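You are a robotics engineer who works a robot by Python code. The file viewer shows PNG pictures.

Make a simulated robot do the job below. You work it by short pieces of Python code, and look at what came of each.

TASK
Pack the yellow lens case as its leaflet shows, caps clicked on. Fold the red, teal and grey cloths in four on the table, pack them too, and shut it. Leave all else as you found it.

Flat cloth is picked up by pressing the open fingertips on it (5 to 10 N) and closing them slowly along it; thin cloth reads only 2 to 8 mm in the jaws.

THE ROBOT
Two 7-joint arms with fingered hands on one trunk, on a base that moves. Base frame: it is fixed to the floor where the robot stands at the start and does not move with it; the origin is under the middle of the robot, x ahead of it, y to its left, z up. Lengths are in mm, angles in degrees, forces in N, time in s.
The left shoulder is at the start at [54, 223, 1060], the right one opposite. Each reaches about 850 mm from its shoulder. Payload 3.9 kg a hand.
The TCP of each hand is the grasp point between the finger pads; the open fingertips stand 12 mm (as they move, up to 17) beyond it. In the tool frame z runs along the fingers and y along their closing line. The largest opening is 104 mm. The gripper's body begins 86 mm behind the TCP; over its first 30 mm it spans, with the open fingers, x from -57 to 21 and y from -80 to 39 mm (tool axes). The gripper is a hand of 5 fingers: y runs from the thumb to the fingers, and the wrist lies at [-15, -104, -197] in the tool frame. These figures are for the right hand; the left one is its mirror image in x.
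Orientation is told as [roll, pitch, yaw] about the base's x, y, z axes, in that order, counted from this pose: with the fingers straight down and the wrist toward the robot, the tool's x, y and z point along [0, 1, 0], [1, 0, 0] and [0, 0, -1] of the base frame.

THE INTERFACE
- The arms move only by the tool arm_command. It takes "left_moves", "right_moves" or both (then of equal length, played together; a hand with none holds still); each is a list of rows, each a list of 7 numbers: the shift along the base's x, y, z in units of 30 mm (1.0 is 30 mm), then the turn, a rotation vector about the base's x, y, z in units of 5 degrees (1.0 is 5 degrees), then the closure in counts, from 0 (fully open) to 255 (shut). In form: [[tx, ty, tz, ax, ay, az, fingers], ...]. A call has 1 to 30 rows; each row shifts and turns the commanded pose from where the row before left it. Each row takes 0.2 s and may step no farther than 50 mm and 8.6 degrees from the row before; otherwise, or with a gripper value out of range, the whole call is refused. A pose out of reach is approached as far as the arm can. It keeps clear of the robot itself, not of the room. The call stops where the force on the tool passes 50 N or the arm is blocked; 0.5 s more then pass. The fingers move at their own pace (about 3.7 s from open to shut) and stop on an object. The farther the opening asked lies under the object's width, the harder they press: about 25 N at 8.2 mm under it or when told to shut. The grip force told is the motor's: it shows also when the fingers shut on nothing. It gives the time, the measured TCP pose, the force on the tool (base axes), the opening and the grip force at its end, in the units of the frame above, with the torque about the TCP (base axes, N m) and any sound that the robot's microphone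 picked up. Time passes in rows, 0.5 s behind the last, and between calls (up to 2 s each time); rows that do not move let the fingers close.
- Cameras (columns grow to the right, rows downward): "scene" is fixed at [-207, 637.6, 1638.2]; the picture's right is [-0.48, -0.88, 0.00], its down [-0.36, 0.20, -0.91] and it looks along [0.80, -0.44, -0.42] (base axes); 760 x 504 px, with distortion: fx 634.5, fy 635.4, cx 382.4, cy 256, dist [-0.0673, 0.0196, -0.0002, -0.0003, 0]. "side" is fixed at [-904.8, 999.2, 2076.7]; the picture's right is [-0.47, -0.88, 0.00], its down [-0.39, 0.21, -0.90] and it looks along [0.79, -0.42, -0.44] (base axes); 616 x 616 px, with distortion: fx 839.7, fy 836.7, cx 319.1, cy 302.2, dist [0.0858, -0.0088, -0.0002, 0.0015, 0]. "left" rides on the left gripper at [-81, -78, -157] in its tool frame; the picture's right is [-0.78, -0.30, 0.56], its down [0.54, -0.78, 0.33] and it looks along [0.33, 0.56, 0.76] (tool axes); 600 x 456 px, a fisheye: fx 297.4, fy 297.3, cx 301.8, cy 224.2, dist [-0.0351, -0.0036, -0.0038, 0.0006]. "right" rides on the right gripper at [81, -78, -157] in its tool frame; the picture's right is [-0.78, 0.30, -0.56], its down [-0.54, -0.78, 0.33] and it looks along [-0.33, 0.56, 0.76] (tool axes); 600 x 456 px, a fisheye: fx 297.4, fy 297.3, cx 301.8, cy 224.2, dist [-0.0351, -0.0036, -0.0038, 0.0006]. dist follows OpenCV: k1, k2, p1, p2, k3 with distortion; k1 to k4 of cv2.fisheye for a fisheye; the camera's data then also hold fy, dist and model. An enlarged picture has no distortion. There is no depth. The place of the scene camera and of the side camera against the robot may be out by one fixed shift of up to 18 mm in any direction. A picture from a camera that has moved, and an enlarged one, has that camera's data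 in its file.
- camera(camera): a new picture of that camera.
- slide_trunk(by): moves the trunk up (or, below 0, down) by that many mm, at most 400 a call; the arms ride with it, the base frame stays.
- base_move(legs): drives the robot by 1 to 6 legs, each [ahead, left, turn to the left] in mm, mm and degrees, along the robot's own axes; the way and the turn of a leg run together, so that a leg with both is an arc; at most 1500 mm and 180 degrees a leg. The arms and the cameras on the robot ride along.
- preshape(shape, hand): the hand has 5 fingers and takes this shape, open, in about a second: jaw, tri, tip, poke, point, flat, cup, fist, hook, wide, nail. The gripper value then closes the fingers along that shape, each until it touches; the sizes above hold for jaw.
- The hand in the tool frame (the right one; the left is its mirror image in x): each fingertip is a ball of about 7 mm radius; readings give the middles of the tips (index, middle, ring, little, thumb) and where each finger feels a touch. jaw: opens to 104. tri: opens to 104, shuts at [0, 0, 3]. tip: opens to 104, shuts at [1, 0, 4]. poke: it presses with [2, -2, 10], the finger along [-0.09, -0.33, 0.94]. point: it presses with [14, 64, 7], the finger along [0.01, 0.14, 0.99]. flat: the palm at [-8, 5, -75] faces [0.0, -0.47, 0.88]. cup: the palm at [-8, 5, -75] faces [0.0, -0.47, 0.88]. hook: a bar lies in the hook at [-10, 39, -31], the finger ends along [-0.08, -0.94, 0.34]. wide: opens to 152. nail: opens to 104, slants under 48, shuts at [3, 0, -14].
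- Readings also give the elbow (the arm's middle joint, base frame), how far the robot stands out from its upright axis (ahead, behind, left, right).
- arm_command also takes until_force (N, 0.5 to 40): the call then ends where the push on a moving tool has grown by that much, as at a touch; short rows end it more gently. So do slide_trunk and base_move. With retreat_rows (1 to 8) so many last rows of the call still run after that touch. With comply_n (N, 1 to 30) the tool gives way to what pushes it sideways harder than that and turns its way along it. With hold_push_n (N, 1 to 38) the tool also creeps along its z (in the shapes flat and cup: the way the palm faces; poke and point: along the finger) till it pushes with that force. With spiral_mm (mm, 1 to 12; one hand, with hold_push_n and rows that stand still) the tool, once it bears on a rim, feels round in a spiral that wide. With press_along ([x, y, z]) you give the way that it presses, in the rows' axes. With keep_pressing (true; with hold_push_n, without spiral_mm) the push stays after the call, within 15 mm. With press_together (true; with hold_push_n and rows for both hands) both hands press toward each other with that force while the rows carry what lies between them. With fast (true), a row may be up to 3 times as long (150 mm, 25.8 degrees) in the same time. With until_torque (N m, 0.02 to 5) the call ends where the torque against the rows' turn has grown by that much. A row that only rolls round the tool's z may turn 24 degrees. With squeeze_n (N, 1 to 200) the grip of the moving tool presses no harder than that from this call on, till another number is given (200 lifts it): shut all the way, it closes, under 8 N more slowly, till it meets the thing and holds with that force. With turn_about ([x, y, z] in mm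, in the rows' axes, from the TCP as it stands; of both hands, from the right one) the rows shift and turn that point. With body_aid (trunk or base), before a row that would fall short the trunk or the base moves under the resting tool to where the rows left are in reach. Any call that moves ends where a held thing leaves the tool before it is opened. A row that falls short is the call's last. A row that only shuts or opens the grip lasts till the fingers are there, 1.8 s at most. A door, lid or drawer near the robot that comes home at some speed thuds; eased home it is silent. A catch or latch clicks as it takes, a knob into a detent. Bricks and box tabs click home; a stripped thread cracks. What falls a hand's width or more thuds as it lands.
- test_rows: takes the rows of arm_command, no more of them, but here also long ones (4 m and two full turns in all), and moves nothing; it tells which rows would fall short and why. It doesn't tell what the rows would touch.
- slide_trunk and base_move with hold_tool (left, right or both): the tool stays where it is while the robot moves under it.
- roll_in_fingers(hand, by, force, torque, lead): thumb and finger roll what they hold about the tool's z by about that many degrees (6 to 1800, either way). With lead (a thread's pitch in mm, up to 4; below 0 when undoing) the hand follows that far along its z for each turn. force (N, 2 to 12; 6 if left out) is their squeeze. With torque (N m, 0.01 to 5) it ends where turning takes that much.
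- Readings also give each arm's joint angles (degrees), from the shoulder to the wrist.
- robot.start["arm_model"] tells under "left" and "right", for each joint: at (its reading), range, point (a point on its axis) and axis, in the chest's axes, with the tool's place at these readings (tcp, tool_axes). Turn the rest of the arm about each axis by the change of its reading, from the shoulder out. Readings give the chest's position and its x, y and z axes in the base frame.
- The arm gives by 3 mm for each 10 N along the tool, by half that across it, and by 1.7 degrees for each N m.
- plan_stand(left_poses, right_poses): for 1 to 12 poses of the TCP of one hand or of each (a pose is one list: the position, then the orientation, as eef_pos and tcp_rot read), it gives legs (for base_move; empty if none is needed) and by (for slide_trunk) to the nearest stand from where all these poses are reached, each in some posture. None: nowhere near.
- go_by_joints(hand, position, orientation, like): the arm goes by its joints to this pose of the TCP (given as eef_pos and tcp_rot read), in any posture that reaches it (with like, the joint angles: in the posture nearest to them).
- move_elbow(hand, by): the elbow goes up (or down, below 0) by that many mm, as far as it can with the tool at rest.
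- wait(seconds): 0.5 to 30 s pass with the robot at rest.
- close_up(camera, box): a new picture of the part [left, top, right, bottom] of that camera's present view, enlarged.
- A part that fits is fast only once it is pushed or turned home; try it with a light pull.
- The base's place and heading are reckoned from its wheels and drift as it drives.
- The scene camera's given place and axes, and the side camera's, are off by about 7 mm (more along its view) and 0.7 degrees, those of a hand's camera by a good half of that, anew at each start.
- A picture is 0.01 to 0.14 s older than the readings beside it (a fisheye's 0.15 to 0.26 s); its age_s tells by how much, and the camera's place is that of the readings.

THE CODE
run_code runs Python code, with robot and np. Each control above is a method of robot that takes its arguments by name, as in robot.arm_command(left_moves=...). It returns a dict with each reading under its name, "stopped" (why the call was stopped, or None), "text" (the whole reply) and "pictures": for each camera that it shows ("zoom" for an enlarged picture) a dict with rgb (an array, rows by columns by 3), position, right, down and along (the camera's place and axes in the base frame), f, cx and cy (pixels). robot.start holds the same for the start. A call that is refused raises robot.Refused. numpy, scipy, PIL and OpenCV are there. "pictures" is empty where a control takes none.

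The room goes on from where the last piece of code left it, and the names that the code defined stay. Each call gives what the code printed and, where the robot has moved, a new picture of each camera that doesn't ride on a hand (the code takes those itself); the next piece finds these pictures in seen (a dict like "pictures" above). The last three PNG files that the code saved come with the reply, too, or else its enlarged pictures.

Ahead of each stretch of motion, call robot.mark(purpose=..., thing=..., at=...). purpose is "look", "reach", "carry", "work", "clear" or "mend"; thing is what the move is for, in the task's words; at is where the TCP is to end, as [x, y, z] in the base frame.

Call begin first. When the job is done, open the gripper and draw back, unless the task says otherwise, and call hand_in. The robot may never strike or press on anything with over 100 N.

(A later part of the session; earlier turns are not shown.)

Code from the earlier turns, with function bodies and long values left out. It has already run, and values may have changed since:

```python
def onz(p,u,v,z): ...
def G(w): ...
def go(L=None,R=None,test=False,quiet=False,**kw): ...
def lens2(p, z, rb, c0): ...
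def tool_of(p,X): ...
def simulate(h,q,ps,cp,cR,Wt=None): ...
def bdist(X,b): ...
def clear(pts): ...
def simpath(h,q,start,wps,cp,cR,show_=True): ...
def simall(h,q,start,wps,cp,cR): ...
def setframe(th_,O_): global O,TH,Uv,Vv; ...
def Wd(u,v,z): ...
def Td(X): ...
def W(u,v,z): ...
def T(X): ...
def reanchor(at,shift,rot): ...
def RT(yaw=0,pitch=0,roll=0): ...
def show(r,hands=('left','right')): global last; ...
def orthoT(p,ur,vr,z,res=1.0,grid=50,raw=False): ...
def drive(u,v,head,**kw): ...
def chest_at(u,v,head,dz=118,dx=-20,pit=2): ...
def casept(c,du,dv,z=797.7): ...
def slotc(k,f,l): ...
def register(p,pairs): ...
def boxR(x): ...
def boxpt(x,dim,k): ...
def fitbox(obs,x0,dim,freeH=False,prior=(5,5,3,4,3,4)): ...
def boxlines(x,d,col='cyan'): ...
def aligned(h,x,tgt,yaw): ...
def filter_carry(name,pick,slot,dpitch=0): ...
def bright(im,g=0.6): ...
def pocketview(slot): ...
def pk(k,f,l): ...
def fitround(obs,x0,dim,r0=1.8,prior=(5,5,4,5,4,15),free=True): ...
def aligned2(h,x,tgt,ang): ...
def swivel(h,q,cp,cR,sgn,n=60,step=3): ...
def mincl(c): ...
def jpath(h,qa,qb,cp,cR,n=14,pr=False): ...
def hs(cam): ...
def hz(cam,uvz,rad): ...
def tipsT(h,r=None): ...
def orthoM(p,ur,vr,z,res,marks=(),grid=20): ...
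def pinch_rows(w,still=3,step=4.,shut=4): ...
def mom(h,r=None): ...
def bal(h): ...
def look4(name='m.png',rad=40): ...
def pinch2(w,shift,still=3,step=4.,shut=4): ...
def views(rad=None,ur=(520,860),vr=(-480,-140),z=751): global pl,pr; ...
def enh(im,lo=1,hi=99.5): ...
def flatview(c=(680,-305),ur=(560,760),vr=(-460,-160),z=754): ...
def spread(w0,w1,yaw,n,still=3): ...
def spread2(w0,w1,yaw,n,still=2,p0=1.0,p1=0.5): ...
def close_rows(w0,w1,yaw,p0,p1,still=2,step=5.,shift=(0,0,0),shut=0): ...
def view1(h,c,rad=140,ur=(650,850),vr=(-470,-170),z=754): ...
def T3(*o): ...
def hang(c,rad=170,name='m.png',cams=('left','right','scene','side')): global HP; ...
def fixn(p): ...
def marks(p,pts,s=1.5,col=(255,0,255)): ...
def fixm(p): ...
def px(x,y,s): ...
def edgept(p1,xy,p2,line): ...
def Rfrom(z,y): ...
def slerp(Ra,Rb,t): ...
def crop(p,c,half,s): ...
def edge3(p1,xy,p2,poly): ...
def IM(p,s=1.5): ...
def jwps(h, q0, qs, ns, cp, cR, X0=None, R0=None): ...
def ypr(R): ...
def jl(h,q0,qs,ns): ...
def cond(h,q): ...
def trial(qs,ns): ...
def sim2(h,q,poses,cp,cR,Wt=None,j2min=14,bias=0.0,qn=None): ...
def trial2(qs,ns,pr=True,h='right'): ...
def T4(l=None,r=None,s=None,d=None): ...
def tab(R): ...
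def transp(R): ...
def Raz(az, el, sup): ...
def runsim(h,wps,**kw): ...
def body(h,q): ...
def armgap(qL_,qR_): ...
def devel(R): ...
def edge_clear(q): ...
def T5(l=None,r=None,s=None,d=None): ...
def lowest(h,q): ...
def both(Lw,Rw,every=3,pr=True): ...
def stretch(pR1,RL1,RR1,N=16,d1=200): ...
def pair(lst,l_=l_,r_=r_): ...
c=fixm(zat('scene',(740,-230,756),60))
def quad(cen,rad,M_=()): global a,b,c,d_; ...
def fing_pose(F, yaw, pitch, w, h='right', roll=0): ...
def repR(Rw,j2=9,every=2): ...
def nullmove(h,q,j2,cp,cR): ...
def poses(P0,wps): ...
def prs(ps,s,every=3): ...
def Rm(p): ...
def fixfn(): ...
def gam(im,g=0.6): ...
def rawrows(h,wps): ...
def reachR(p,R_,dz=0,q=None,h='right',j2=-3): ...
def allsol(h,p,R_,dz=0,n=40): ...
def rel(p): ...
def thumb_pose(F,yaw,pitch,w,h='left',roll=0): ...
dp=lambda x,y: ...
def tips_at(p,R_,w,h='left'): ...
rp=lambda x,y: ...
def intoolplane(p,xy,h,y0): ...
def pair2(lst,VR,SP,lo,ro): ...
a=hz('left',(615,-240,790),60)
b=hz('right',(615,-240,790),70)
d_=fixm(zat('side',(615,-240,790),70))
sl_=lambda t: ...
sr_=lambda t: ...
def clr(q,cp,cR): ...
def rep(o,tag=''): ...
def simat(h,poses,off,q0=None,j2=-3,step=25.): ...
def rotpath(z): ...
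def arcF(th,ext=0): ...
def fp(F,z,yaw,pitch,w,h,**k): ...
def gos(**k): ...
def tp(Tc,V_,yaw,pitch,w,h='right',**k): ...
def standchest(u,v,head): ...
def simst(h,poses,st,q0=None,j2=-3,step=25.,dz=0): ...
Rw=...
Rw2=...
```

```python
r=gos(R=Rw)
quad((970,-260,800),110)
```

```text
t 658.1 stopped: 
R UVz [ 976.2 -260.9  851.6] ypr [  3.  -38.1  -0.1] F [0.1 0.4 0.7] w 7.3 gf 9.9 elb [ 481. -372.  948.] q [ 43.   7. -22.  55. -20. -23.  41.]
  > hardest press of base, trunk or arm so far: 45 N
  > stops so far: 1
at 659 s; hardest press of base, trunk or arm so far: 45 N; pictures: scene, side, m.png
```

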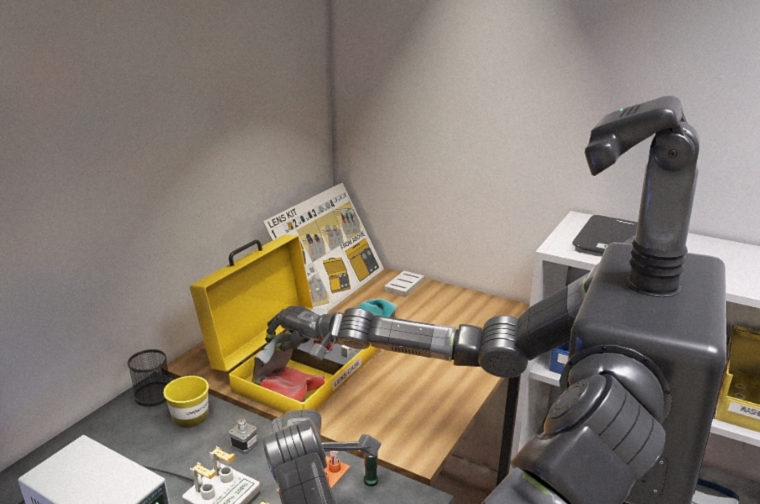

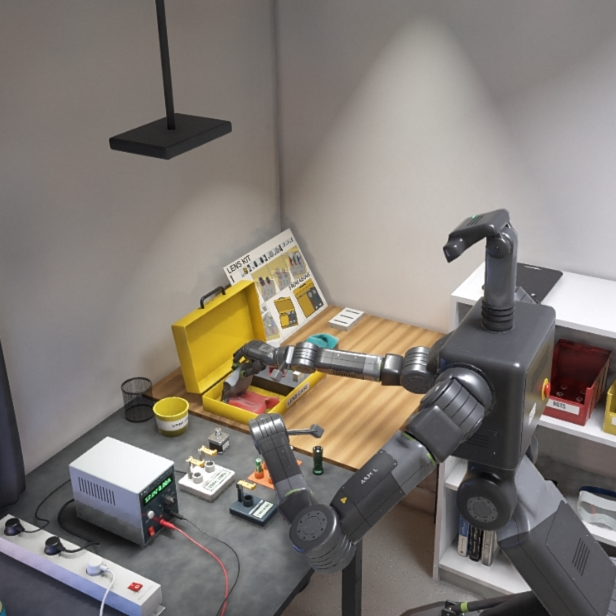

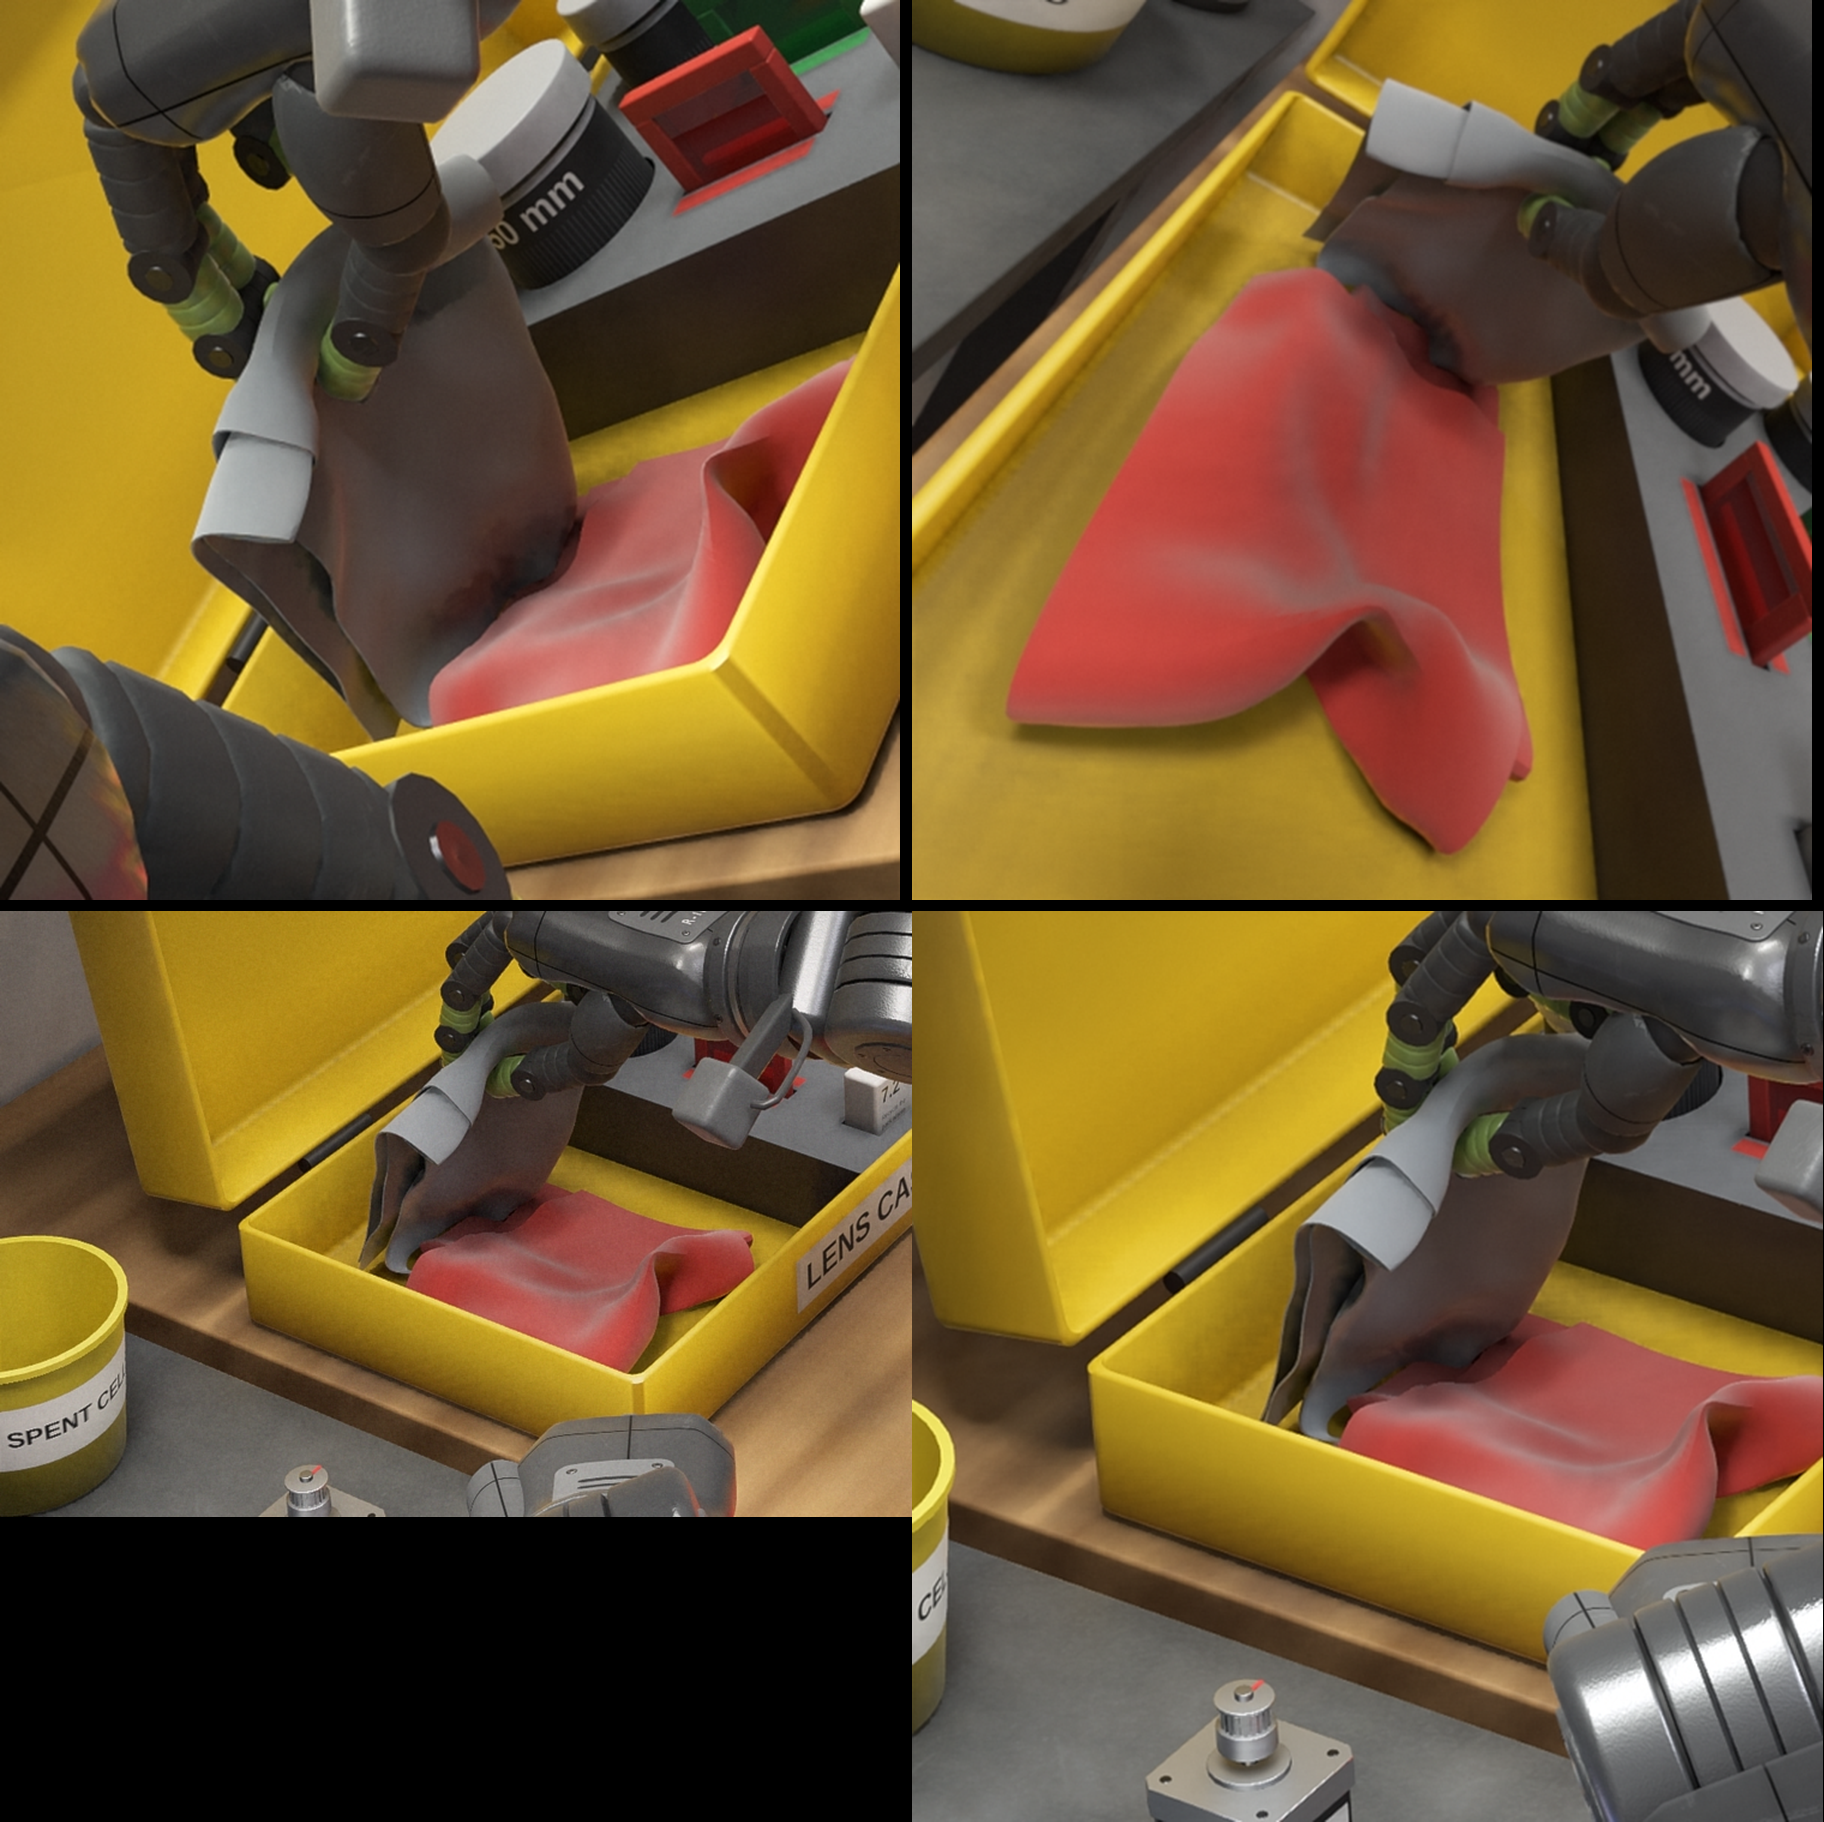

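```python
Rw2=[dict(p=(950,-262,834),R=RT(3,-35,0),n=3),dict(p=(930,-262,812),R=RT(3,-30,0),n=3),dict(p=(918,-262,797),R=RT(3,-27,0),n=3)]
r=gos(R=Rw2)
quad((950,-260,785),110)
```

```text
t 661.5 stopped: 
R UVz [ 918.1 -261.8  797.1] ypr [  2.8 -27.    0.2] F [0.1 0.  1.3] w 7.3 gf 10.2 elb [ 452. -395.  925.] q [ 37.  11. -26.  65.  -8. -35.  35.]
  > hardest press of base, trunk or arm so far: 45 N
  > stops so far: 1
at 662 s; hardest press of base, trunk or arm so far: 45 N; pictures: scene, side, m.png
```

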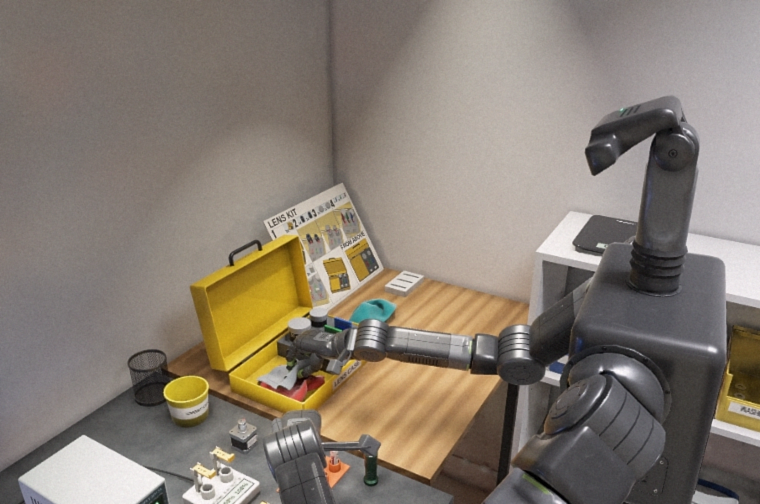

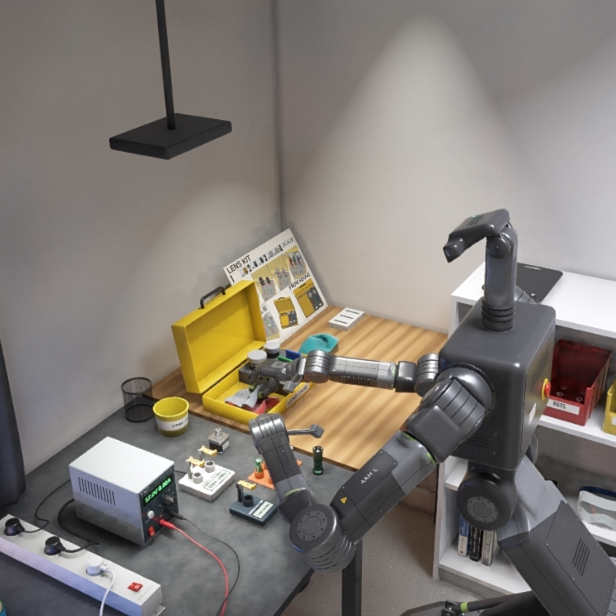

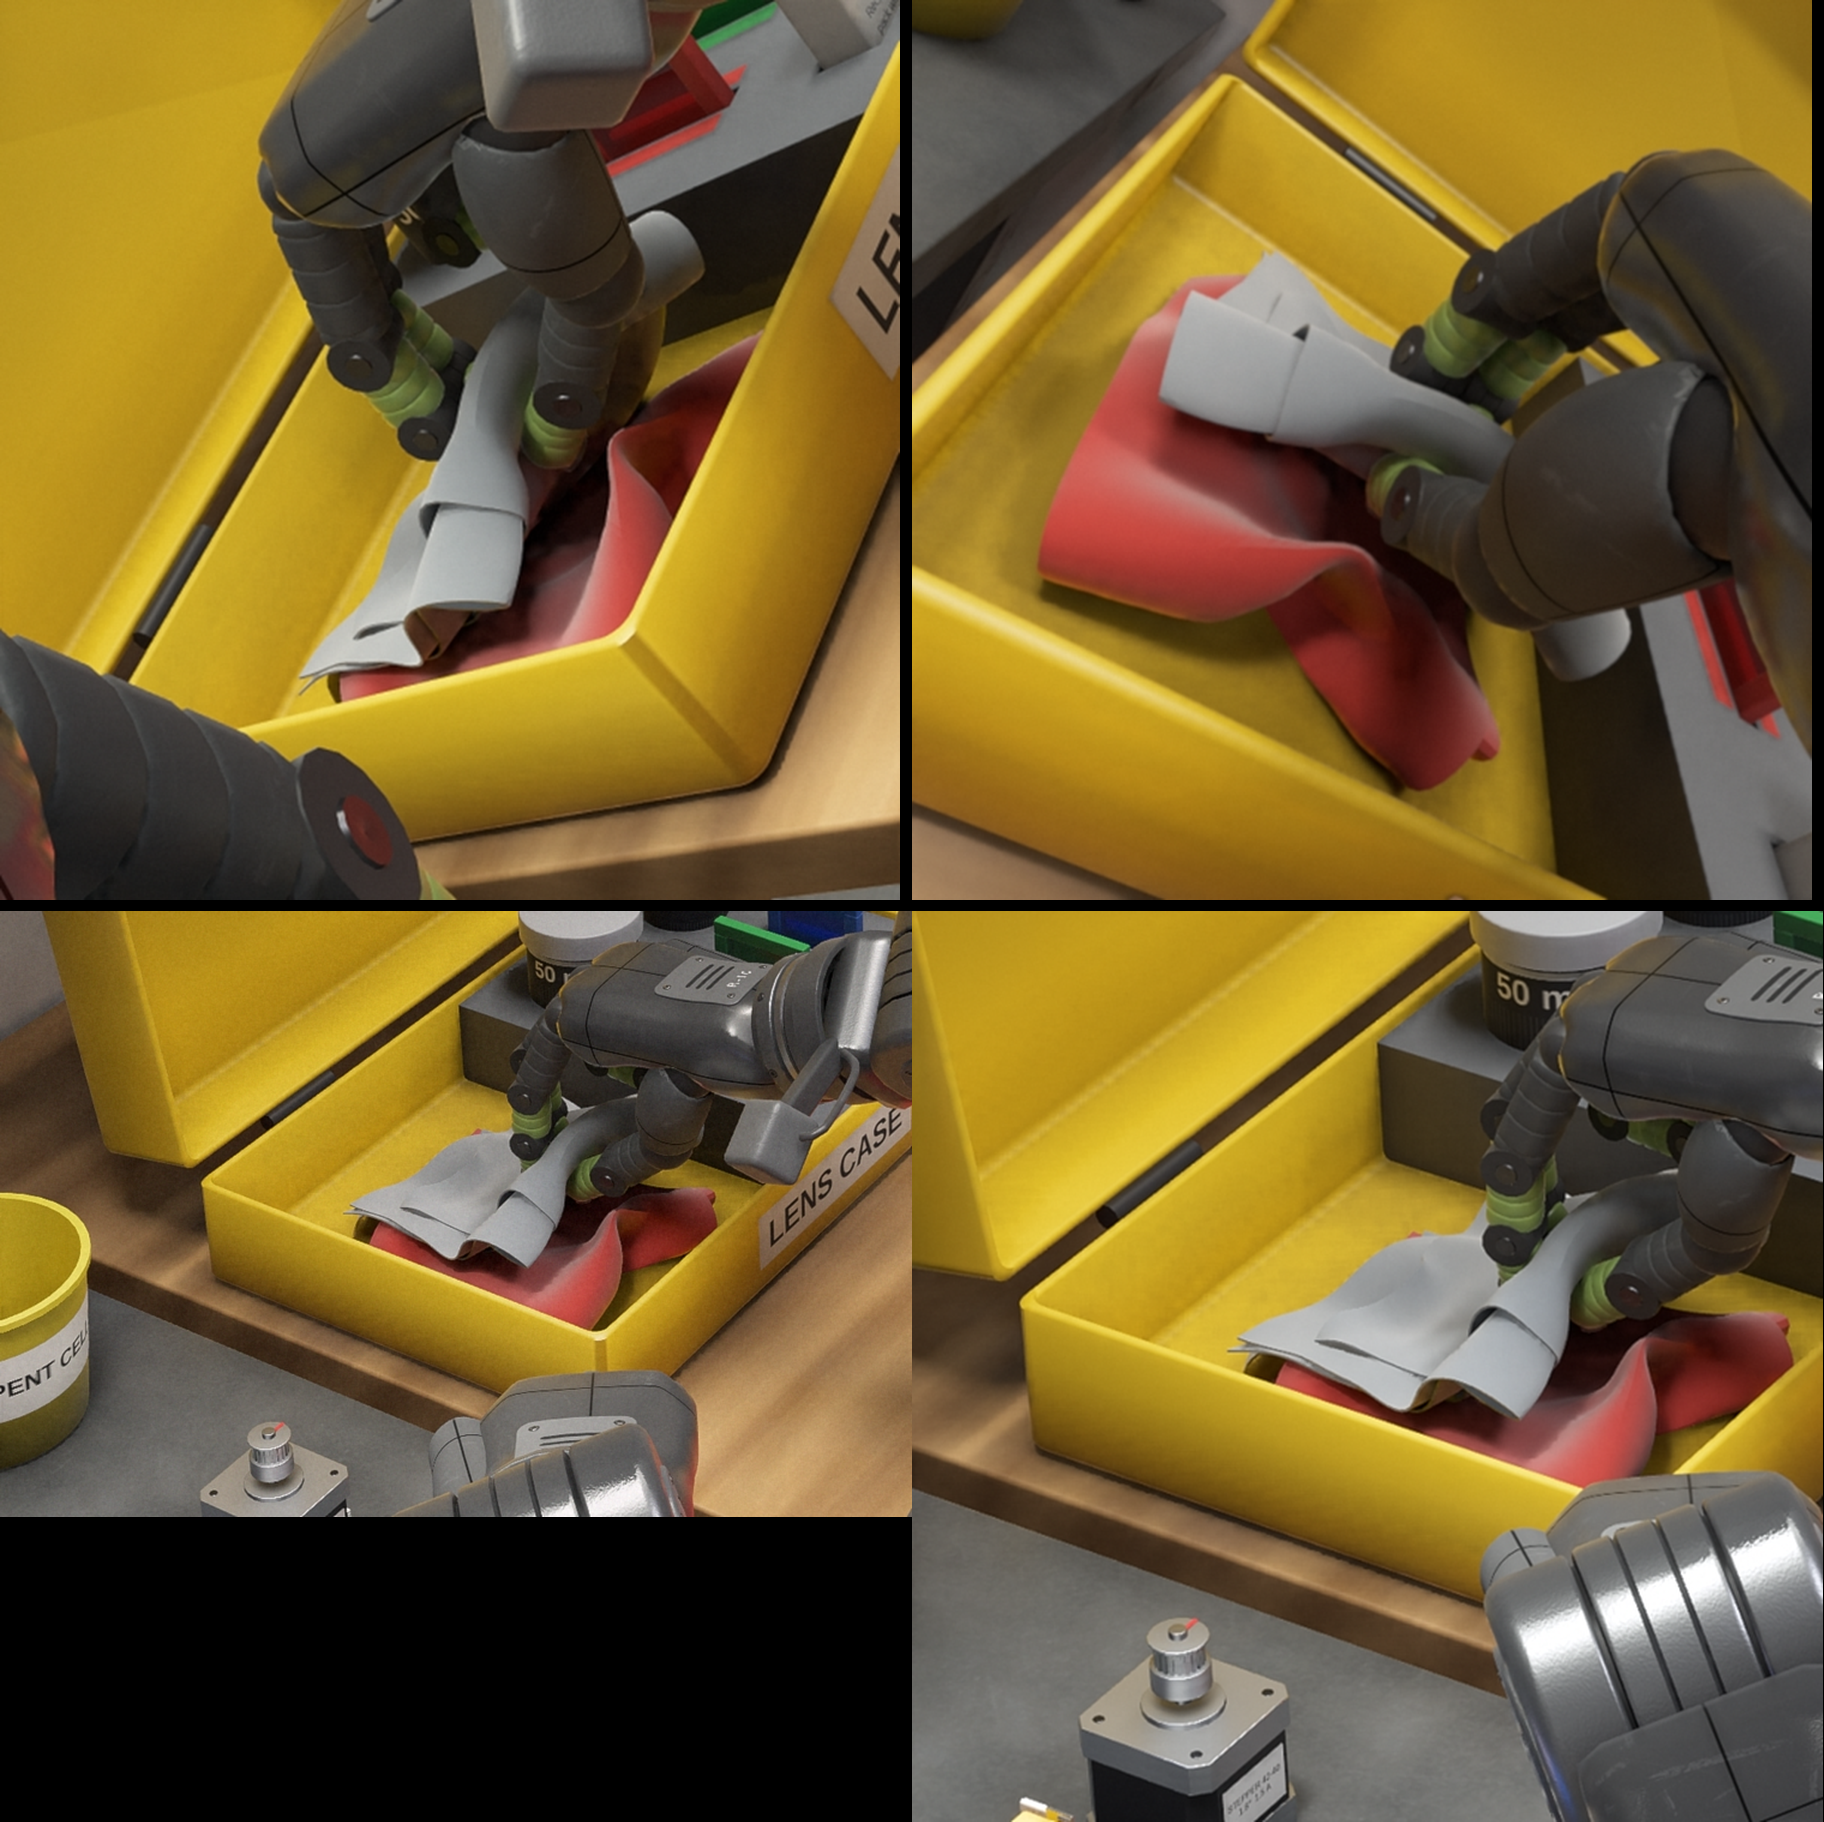

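```python
Rw=[dict(n=3,g=G(24)),dict(p=(905,-262,818),g=G(28),n=3),dict(p=(880,-268,850),R=RT(2,-27,0),g=G(32),n=3),dict(p=(850,-350,900),R=RT(-4,-25,0),g=G(45),n=4),dict(p=(835,-560,890),R=RT(-15,-22,0),g=G(60),n=7)]
_=repR(Rw,j2=-3,every=2)
```

```text
1 [ 918 -262  797] q [ 37  11 -26  65  -8 -35  35] elb [ 453 -394  926] shelf 181 err 0.00 gap 193
3 [ 914 -262  804] q [ 36  11 -26  67  -8 -37  35] elb [ 450 -397  924] shelf 178 err 0.00 gap 191
5 [ 905 -262  818] q [ 35  12 -26  72  -6 -40  34] elb [ 445 -404  921] shelf 171 err 0.00 gap 188
7 [ 888 -266  839] q [ 33  14 -26  80  -6 -46  34] elb [ 435 -414  916] shelf 161 err 0.00 gap 188
9 [ 873 -288  862] q [ 32  17 -24  88  -4 -52  33] elb [ 427 -432  915] shelf 143 err 0.00 gap 206
11 [ 858 -330  888] q [ 30  22 -21  94   0 -58  33] elb [ 419 -458  919] shelf 117 err 0.00 gap 244
13 [ 848 -380  899] q [ 29  27 -17  97   4 -60  32] elb [ 409 -485  925] shelf 90 err 0.00 gap 288
15 [ 844 -440  896] q [ 27  32 -13  97   8 -59  31] elb [ 396 -514  933] shelf 61 err 0.00 gap 326
17 [ 839 -500  893] q [ 25  37  -9  94  13 -56  30] elb [ 384 -539  944] shelf 36 err 0.00 gap 326
19 [ 835 -560  890] q [ 24  41  -6  90  17 -54  28] elb [ 375 -560  957] shelf 15 err 0.00 gap 326
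at 662 s; hardest press of base, trunk or arm so far: 45 N; pictures: none, as the robot has not moved
```

```python
Rw[-1]=dict(p=(825,-520,885),R=RT(-24,-25,0),g=G(60),n=7)
_=repR(Rw,j2=-3,every=4)
robot.mark(purpose='clear',thing='grey cloth',at=[float(x) for x in W(880,-268,850)])
r=go(R=Rw[:3])
robot.mark(purpose='reach',thing='teal cloth',at=[float(x) for x in W(825,-520,885)])
r=gos(R=Rw[3:])
quad((945,-260,775),110); import shutil; shutil.copy('m.png','g.png')
quad((935,-600,770),130)
```

```text
3 [ 914 -262  804] q [ 36  11 -26  67  -8 -37  35] elb [ 450 -397  924] shelf 178 err 0.00 gap 191
7 [ 888 -266  839] q [ 33  14 -26  80  -6 -46  34] elb [ 435 -414  916] shelf 161 err 0.00 gap 188
11 [ 858 -330  888] q [ 30  22 -21  94   0 -58  33] elb [ 419 -458  919] shelf 117 err 0.00 gap 244
15 [ 839 -423  894] q [ 26  28 -14  98  -1 -62  36] elb [ 395 -493  920] shelf 82 err 0.00 gap 313
19 [ 825 -520  885] q [ 22  32  -7  96  -3 -61  40] elb [ 374 -517  924] shelf 58 err 0.00 gap 326
t 664.5 stopped: 
R UVz [ 880.3 -267.9  850.4] ypr [  2.1 -26.9   0.1] F [-0.1  0.2  0.8] w 29.0 gf 0.0 elb [ 430. -418.  914.] q [ 32.  15. -25.  84.  -5. -48.  33.]
  > hardest press of base, trunk or arm so far: 45 N
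  > stops so far: 1
t 667.4 stopped: 
R UVz [ 824.7 -520.3  885.2] ypr [-24.3 -24.9   0.4] F [-0.1  0.2  1. ] w 57.7 gf 0.0 elb [ 374. -515.  922.] q [ 22.  31.  -6.  97.  -3. -62.  40.]
  > hardest press of base, trunk or arm so far: 45 N
  > stops so far: 1
at 667 s; hardest press of base, trunk or arm so far: 45 N; pictures: scene, side, g.png, m.png
```

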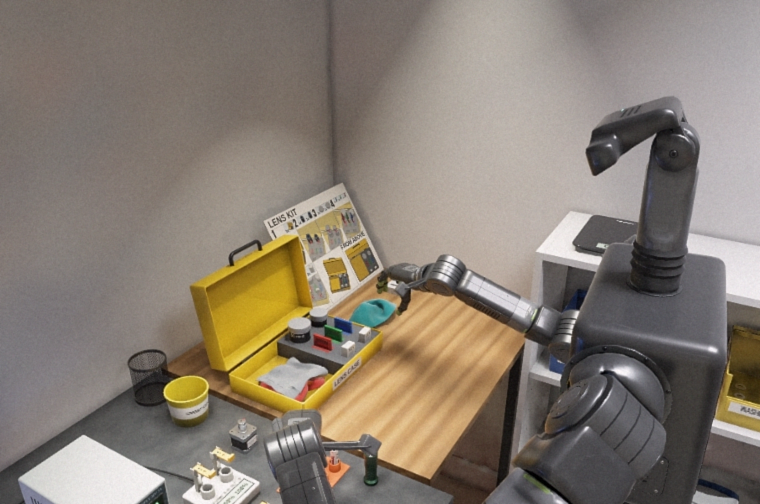

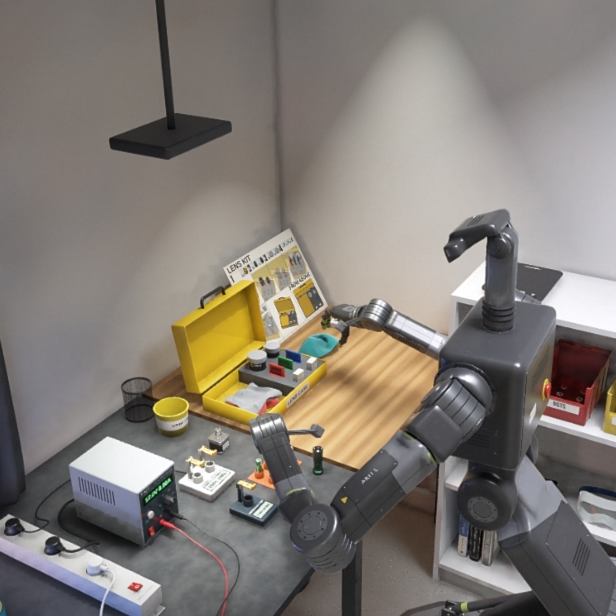

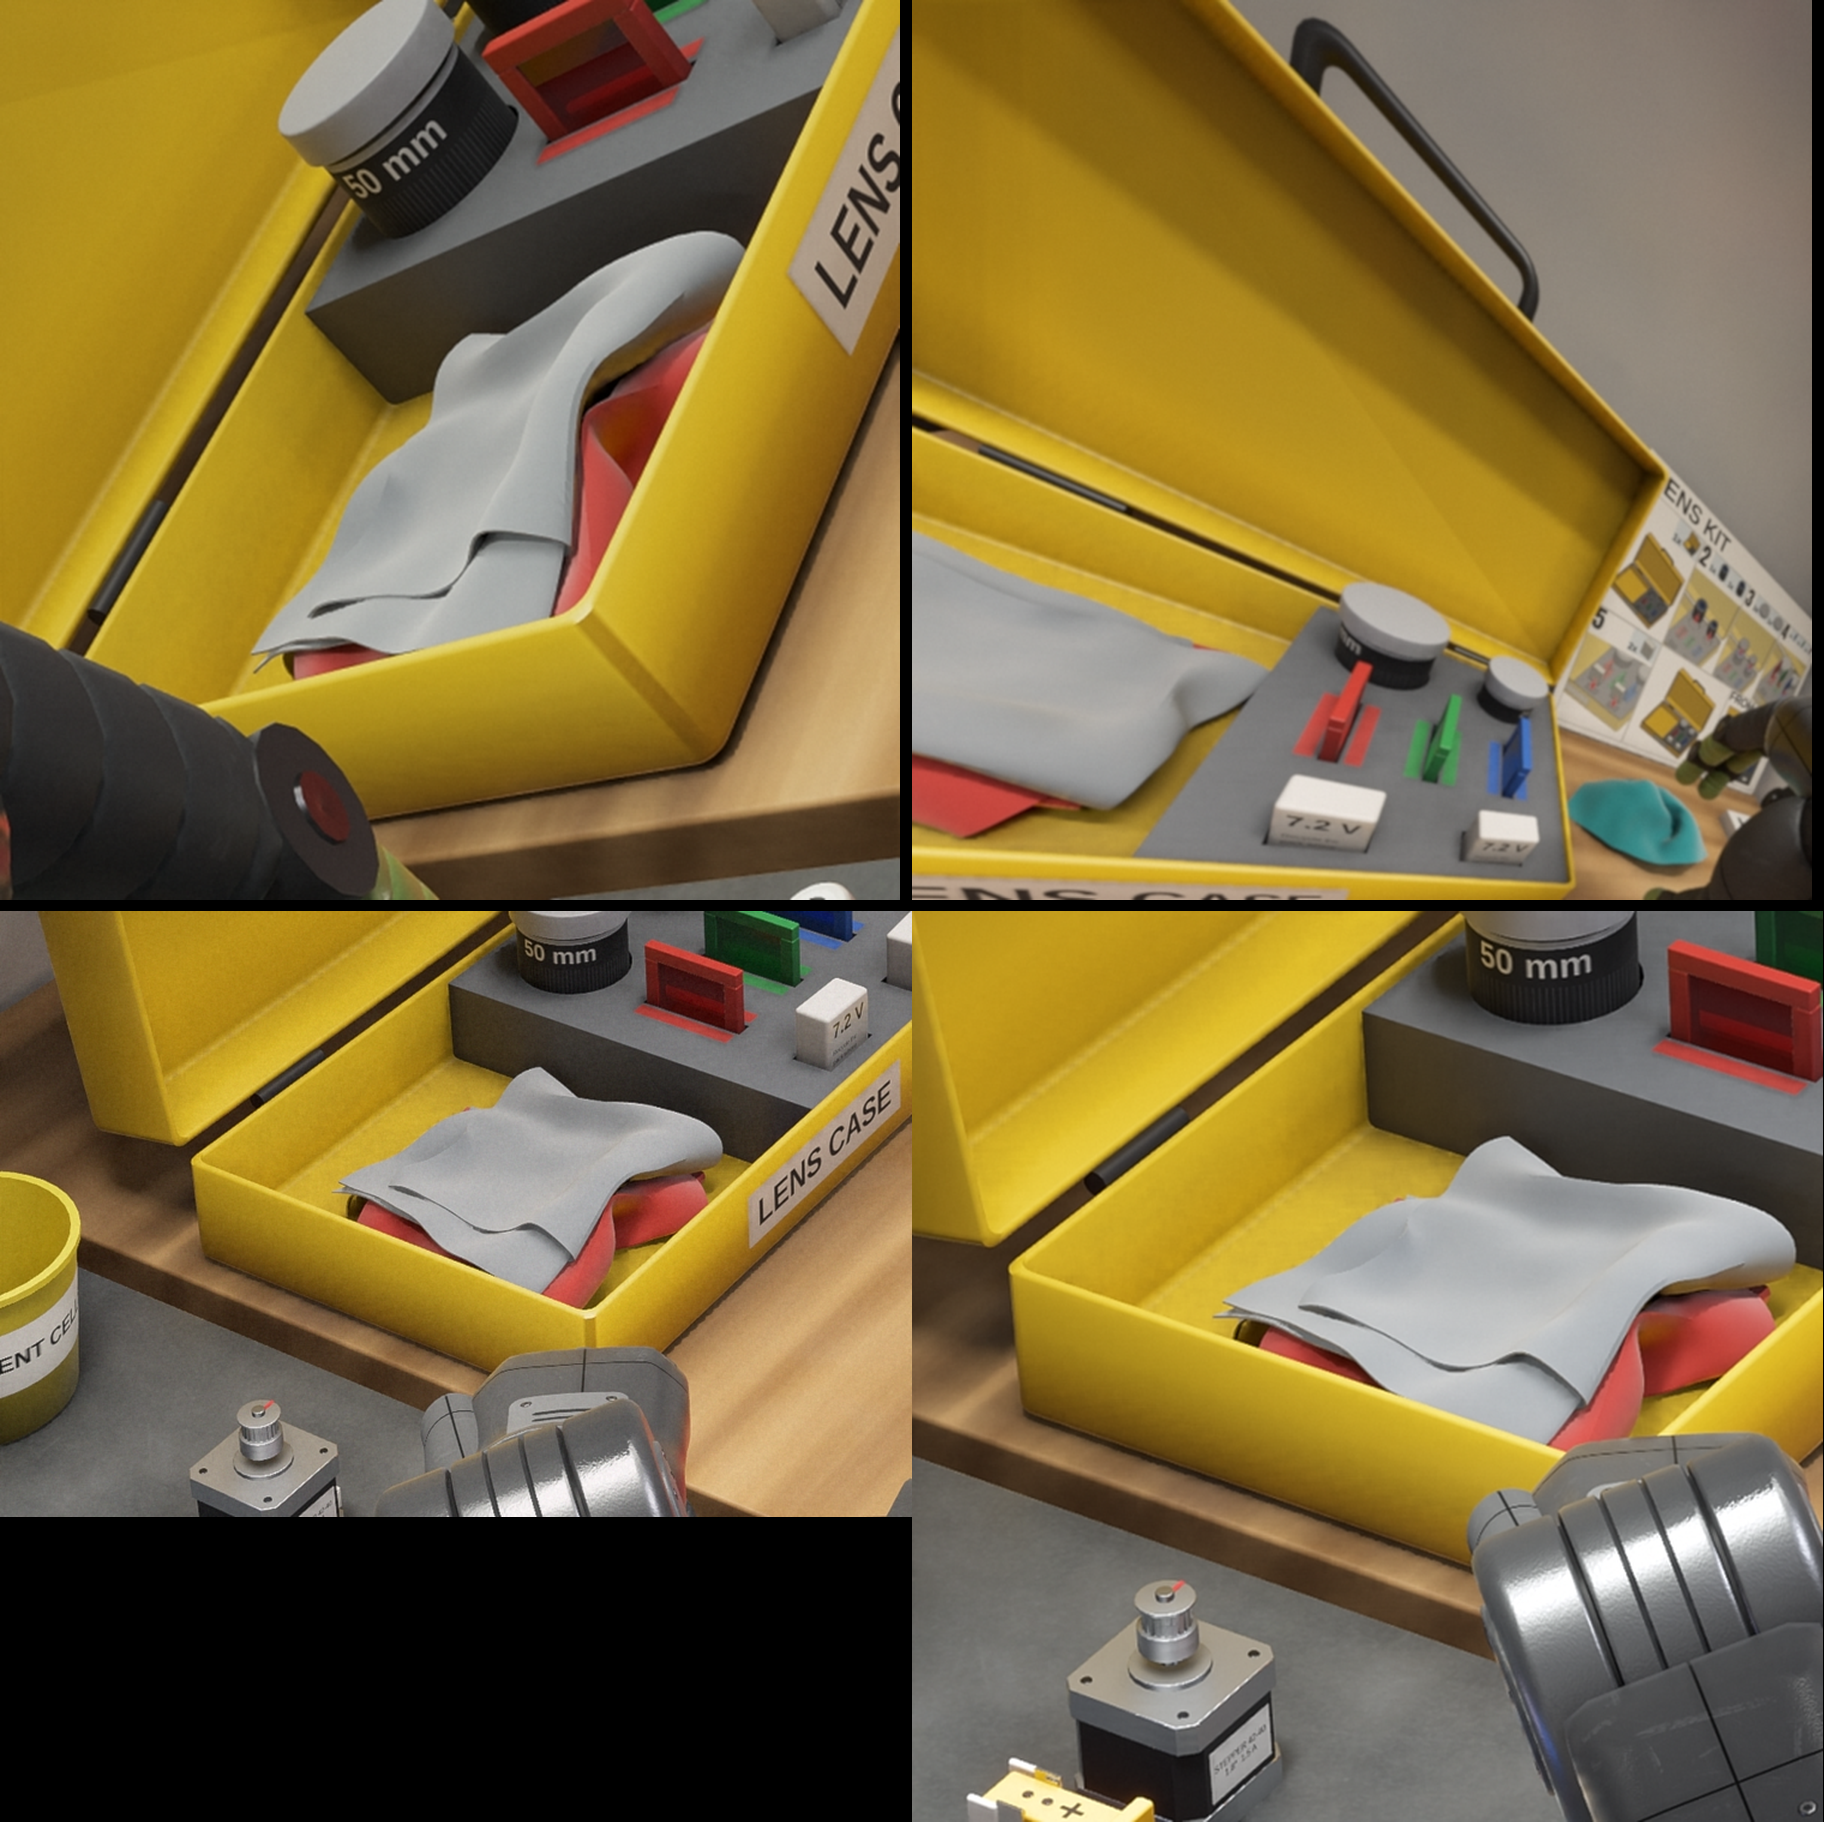

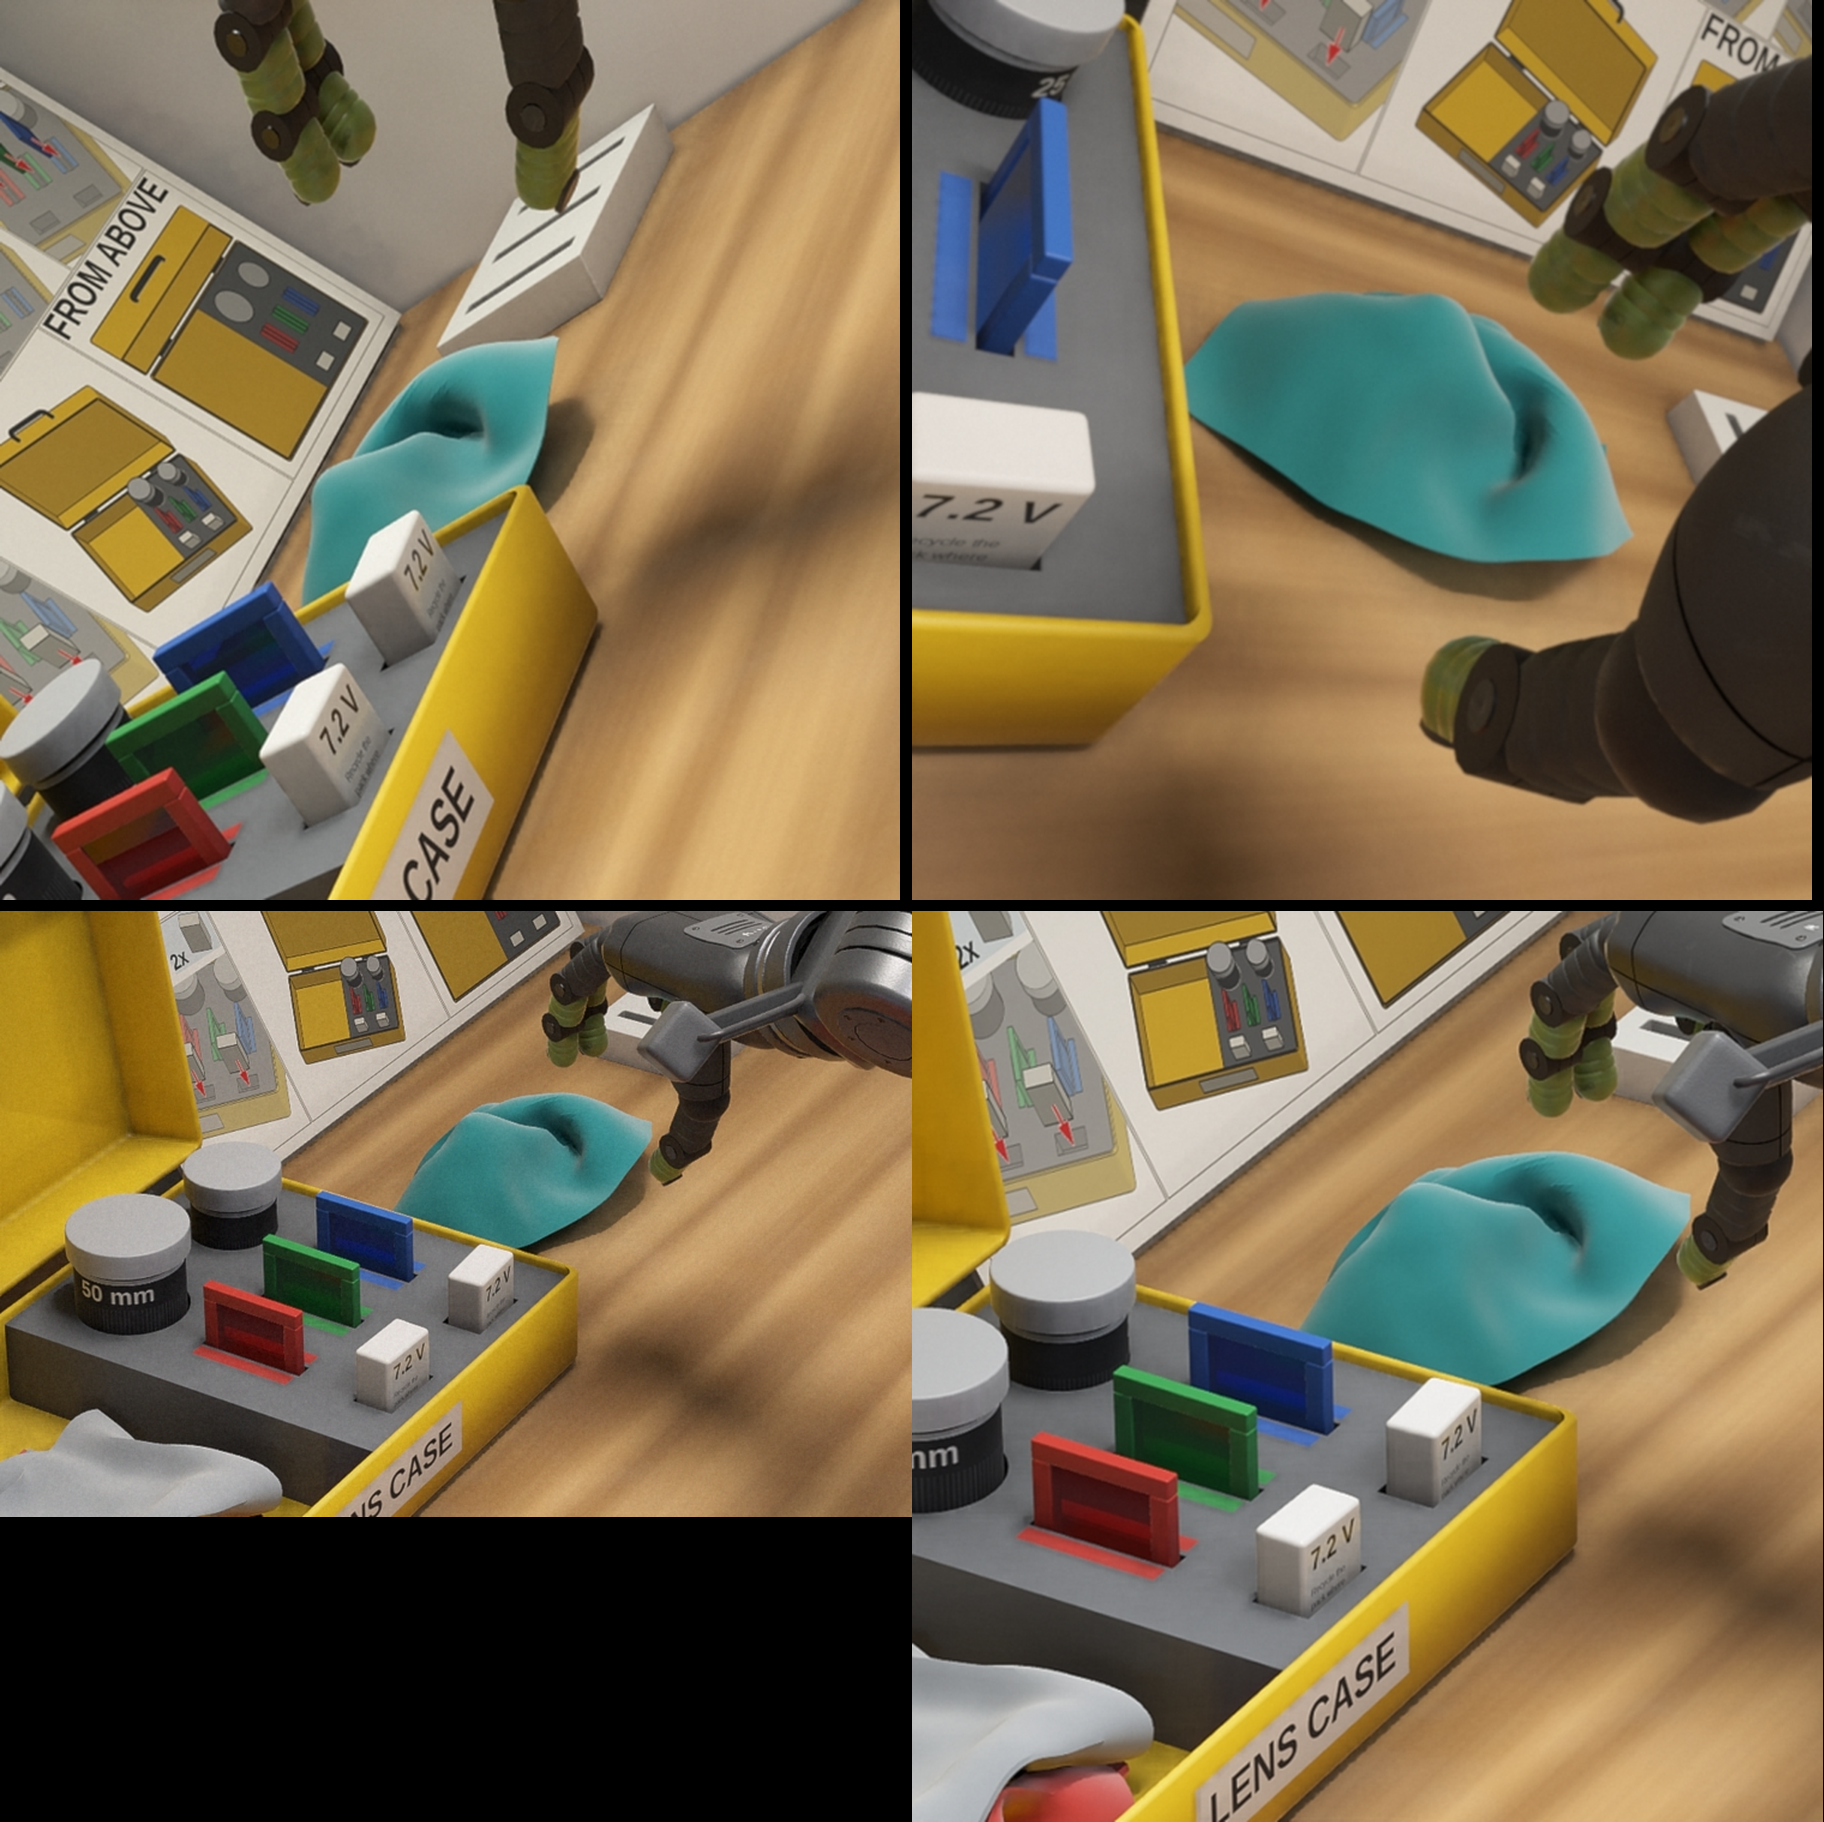

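```python
print('right corner',T5(l=(557,337),r=(1633,536),s=(652,1121),d=(1690,1194)), T5(l=(557,337),r=(1633,536)))
polyL=[px(x,y,1.5) for x,y in [(557,337),(554,370),(549,405),(543,440),(533,468),(524,486)]]
polyS=[px(x,y-912,1.2) for x,y in [(652,1121),(645,1150),(630,1180),(605,1207),(570,1228),(530,1246)]]
for q_ in [(1600,555),(1550,561),(1480,561),(1430,548),(1380,527),(1320,496),(1250,450),(1192,412)]:
    r1=edge3(b,px(q_[0]-912,q_[1],1.5),a,polyL); r2=edge3(b,px(q_[0]-912,q_[1],1.5),c,polyS)
    print(q_,r1,r2,T(onz(b,*px(q_[0]-912,q_[1],1.5),753)).round())
p2=hz('right',(935,-590,765),150)
orthoM(p2,(840,1060),(-740,-480),760,0.3).save('o.png')
```

```text
right corner (array([ 897.4, -680.1,  778.2]), [0.2, 1.2, 0.3, 1.1]) (array([ 897.9, -682.3,  777.7]), [0.4, 0.4])
(1600, 555) (array([ 881.3, -649. ,  788.1]), 0.6) (array([ 847.3, -589.9,  835.4]), 0.3) [ 906. -693.  753.]
(1550, 561) (array([ 877.4, -628.1,  786.5]), 0.0) (array([ 907.2, -677. ,  743.5]), 0.0) [ 901. -666.  753.]
(1480, 561) (array([ 882. , -611.2,  775.6]), 0.0) (array([ 904.9, -645. ,  742. ]), 0.1) [ 897. -634.  753.]
(1430, 548) (array([ 889.6, -600.4,  768.2]), 0.0) (array([ 906.8, -623.2,  743.4]), 0.0) [ 900. -614.  753.]
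(1380, 527) (array([ 884.7, -577.8,  775.5]), 4.3) (array([ 913.3, -606.2,  741.8]), 0.1) [ 905. -597.  753.]
(1320, 496) (array([ 875.9, -550.3,  787.7]), 10.3) (array([ 907.5, -573.1,  757. ]), 2.5) [ 914. -577.  753.]
(1250, 450) (array([ 866.4, -521.3,  801.9]), 17.1) (array([ 760.4, -420.3,  948. ]), 8.1) [ 926. -555.  753.]
(1192, 412) (array([ 858.4, -499.7,  813.1]), 21.8) (array([ 756.6, -413.1,  953.5]), 8.8) [ 936. -538.  753.]
at 667 s; hardest press of base, trunk or arm so far: 45 N; pictures: o.png
```

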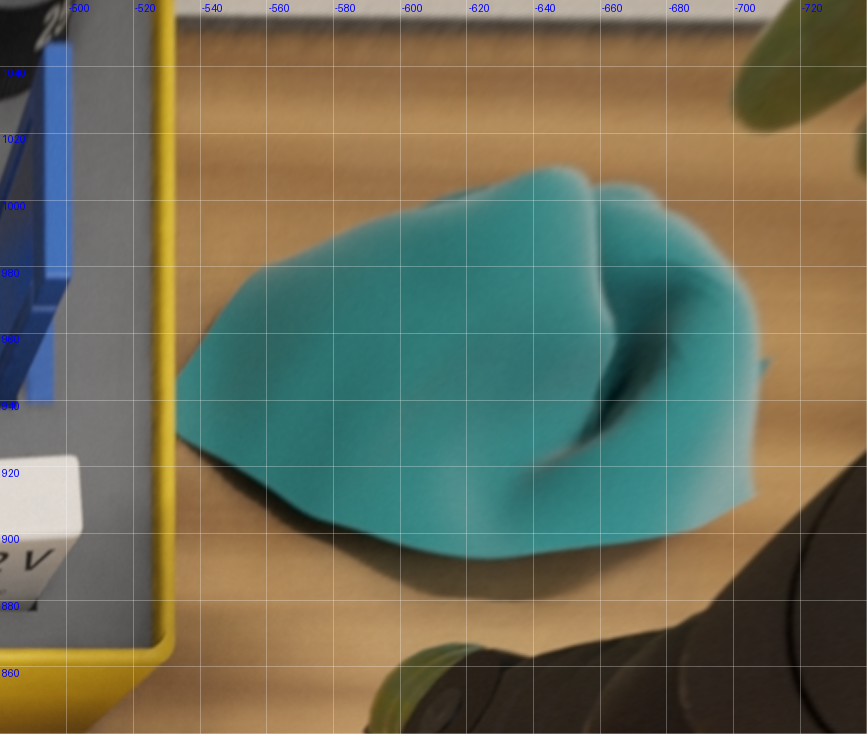

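```python
quad((905,-670,772),50)
```

```text
at 667 s; hardest press of base, trunk or arm so far: 45 N; pictures: m.png
```

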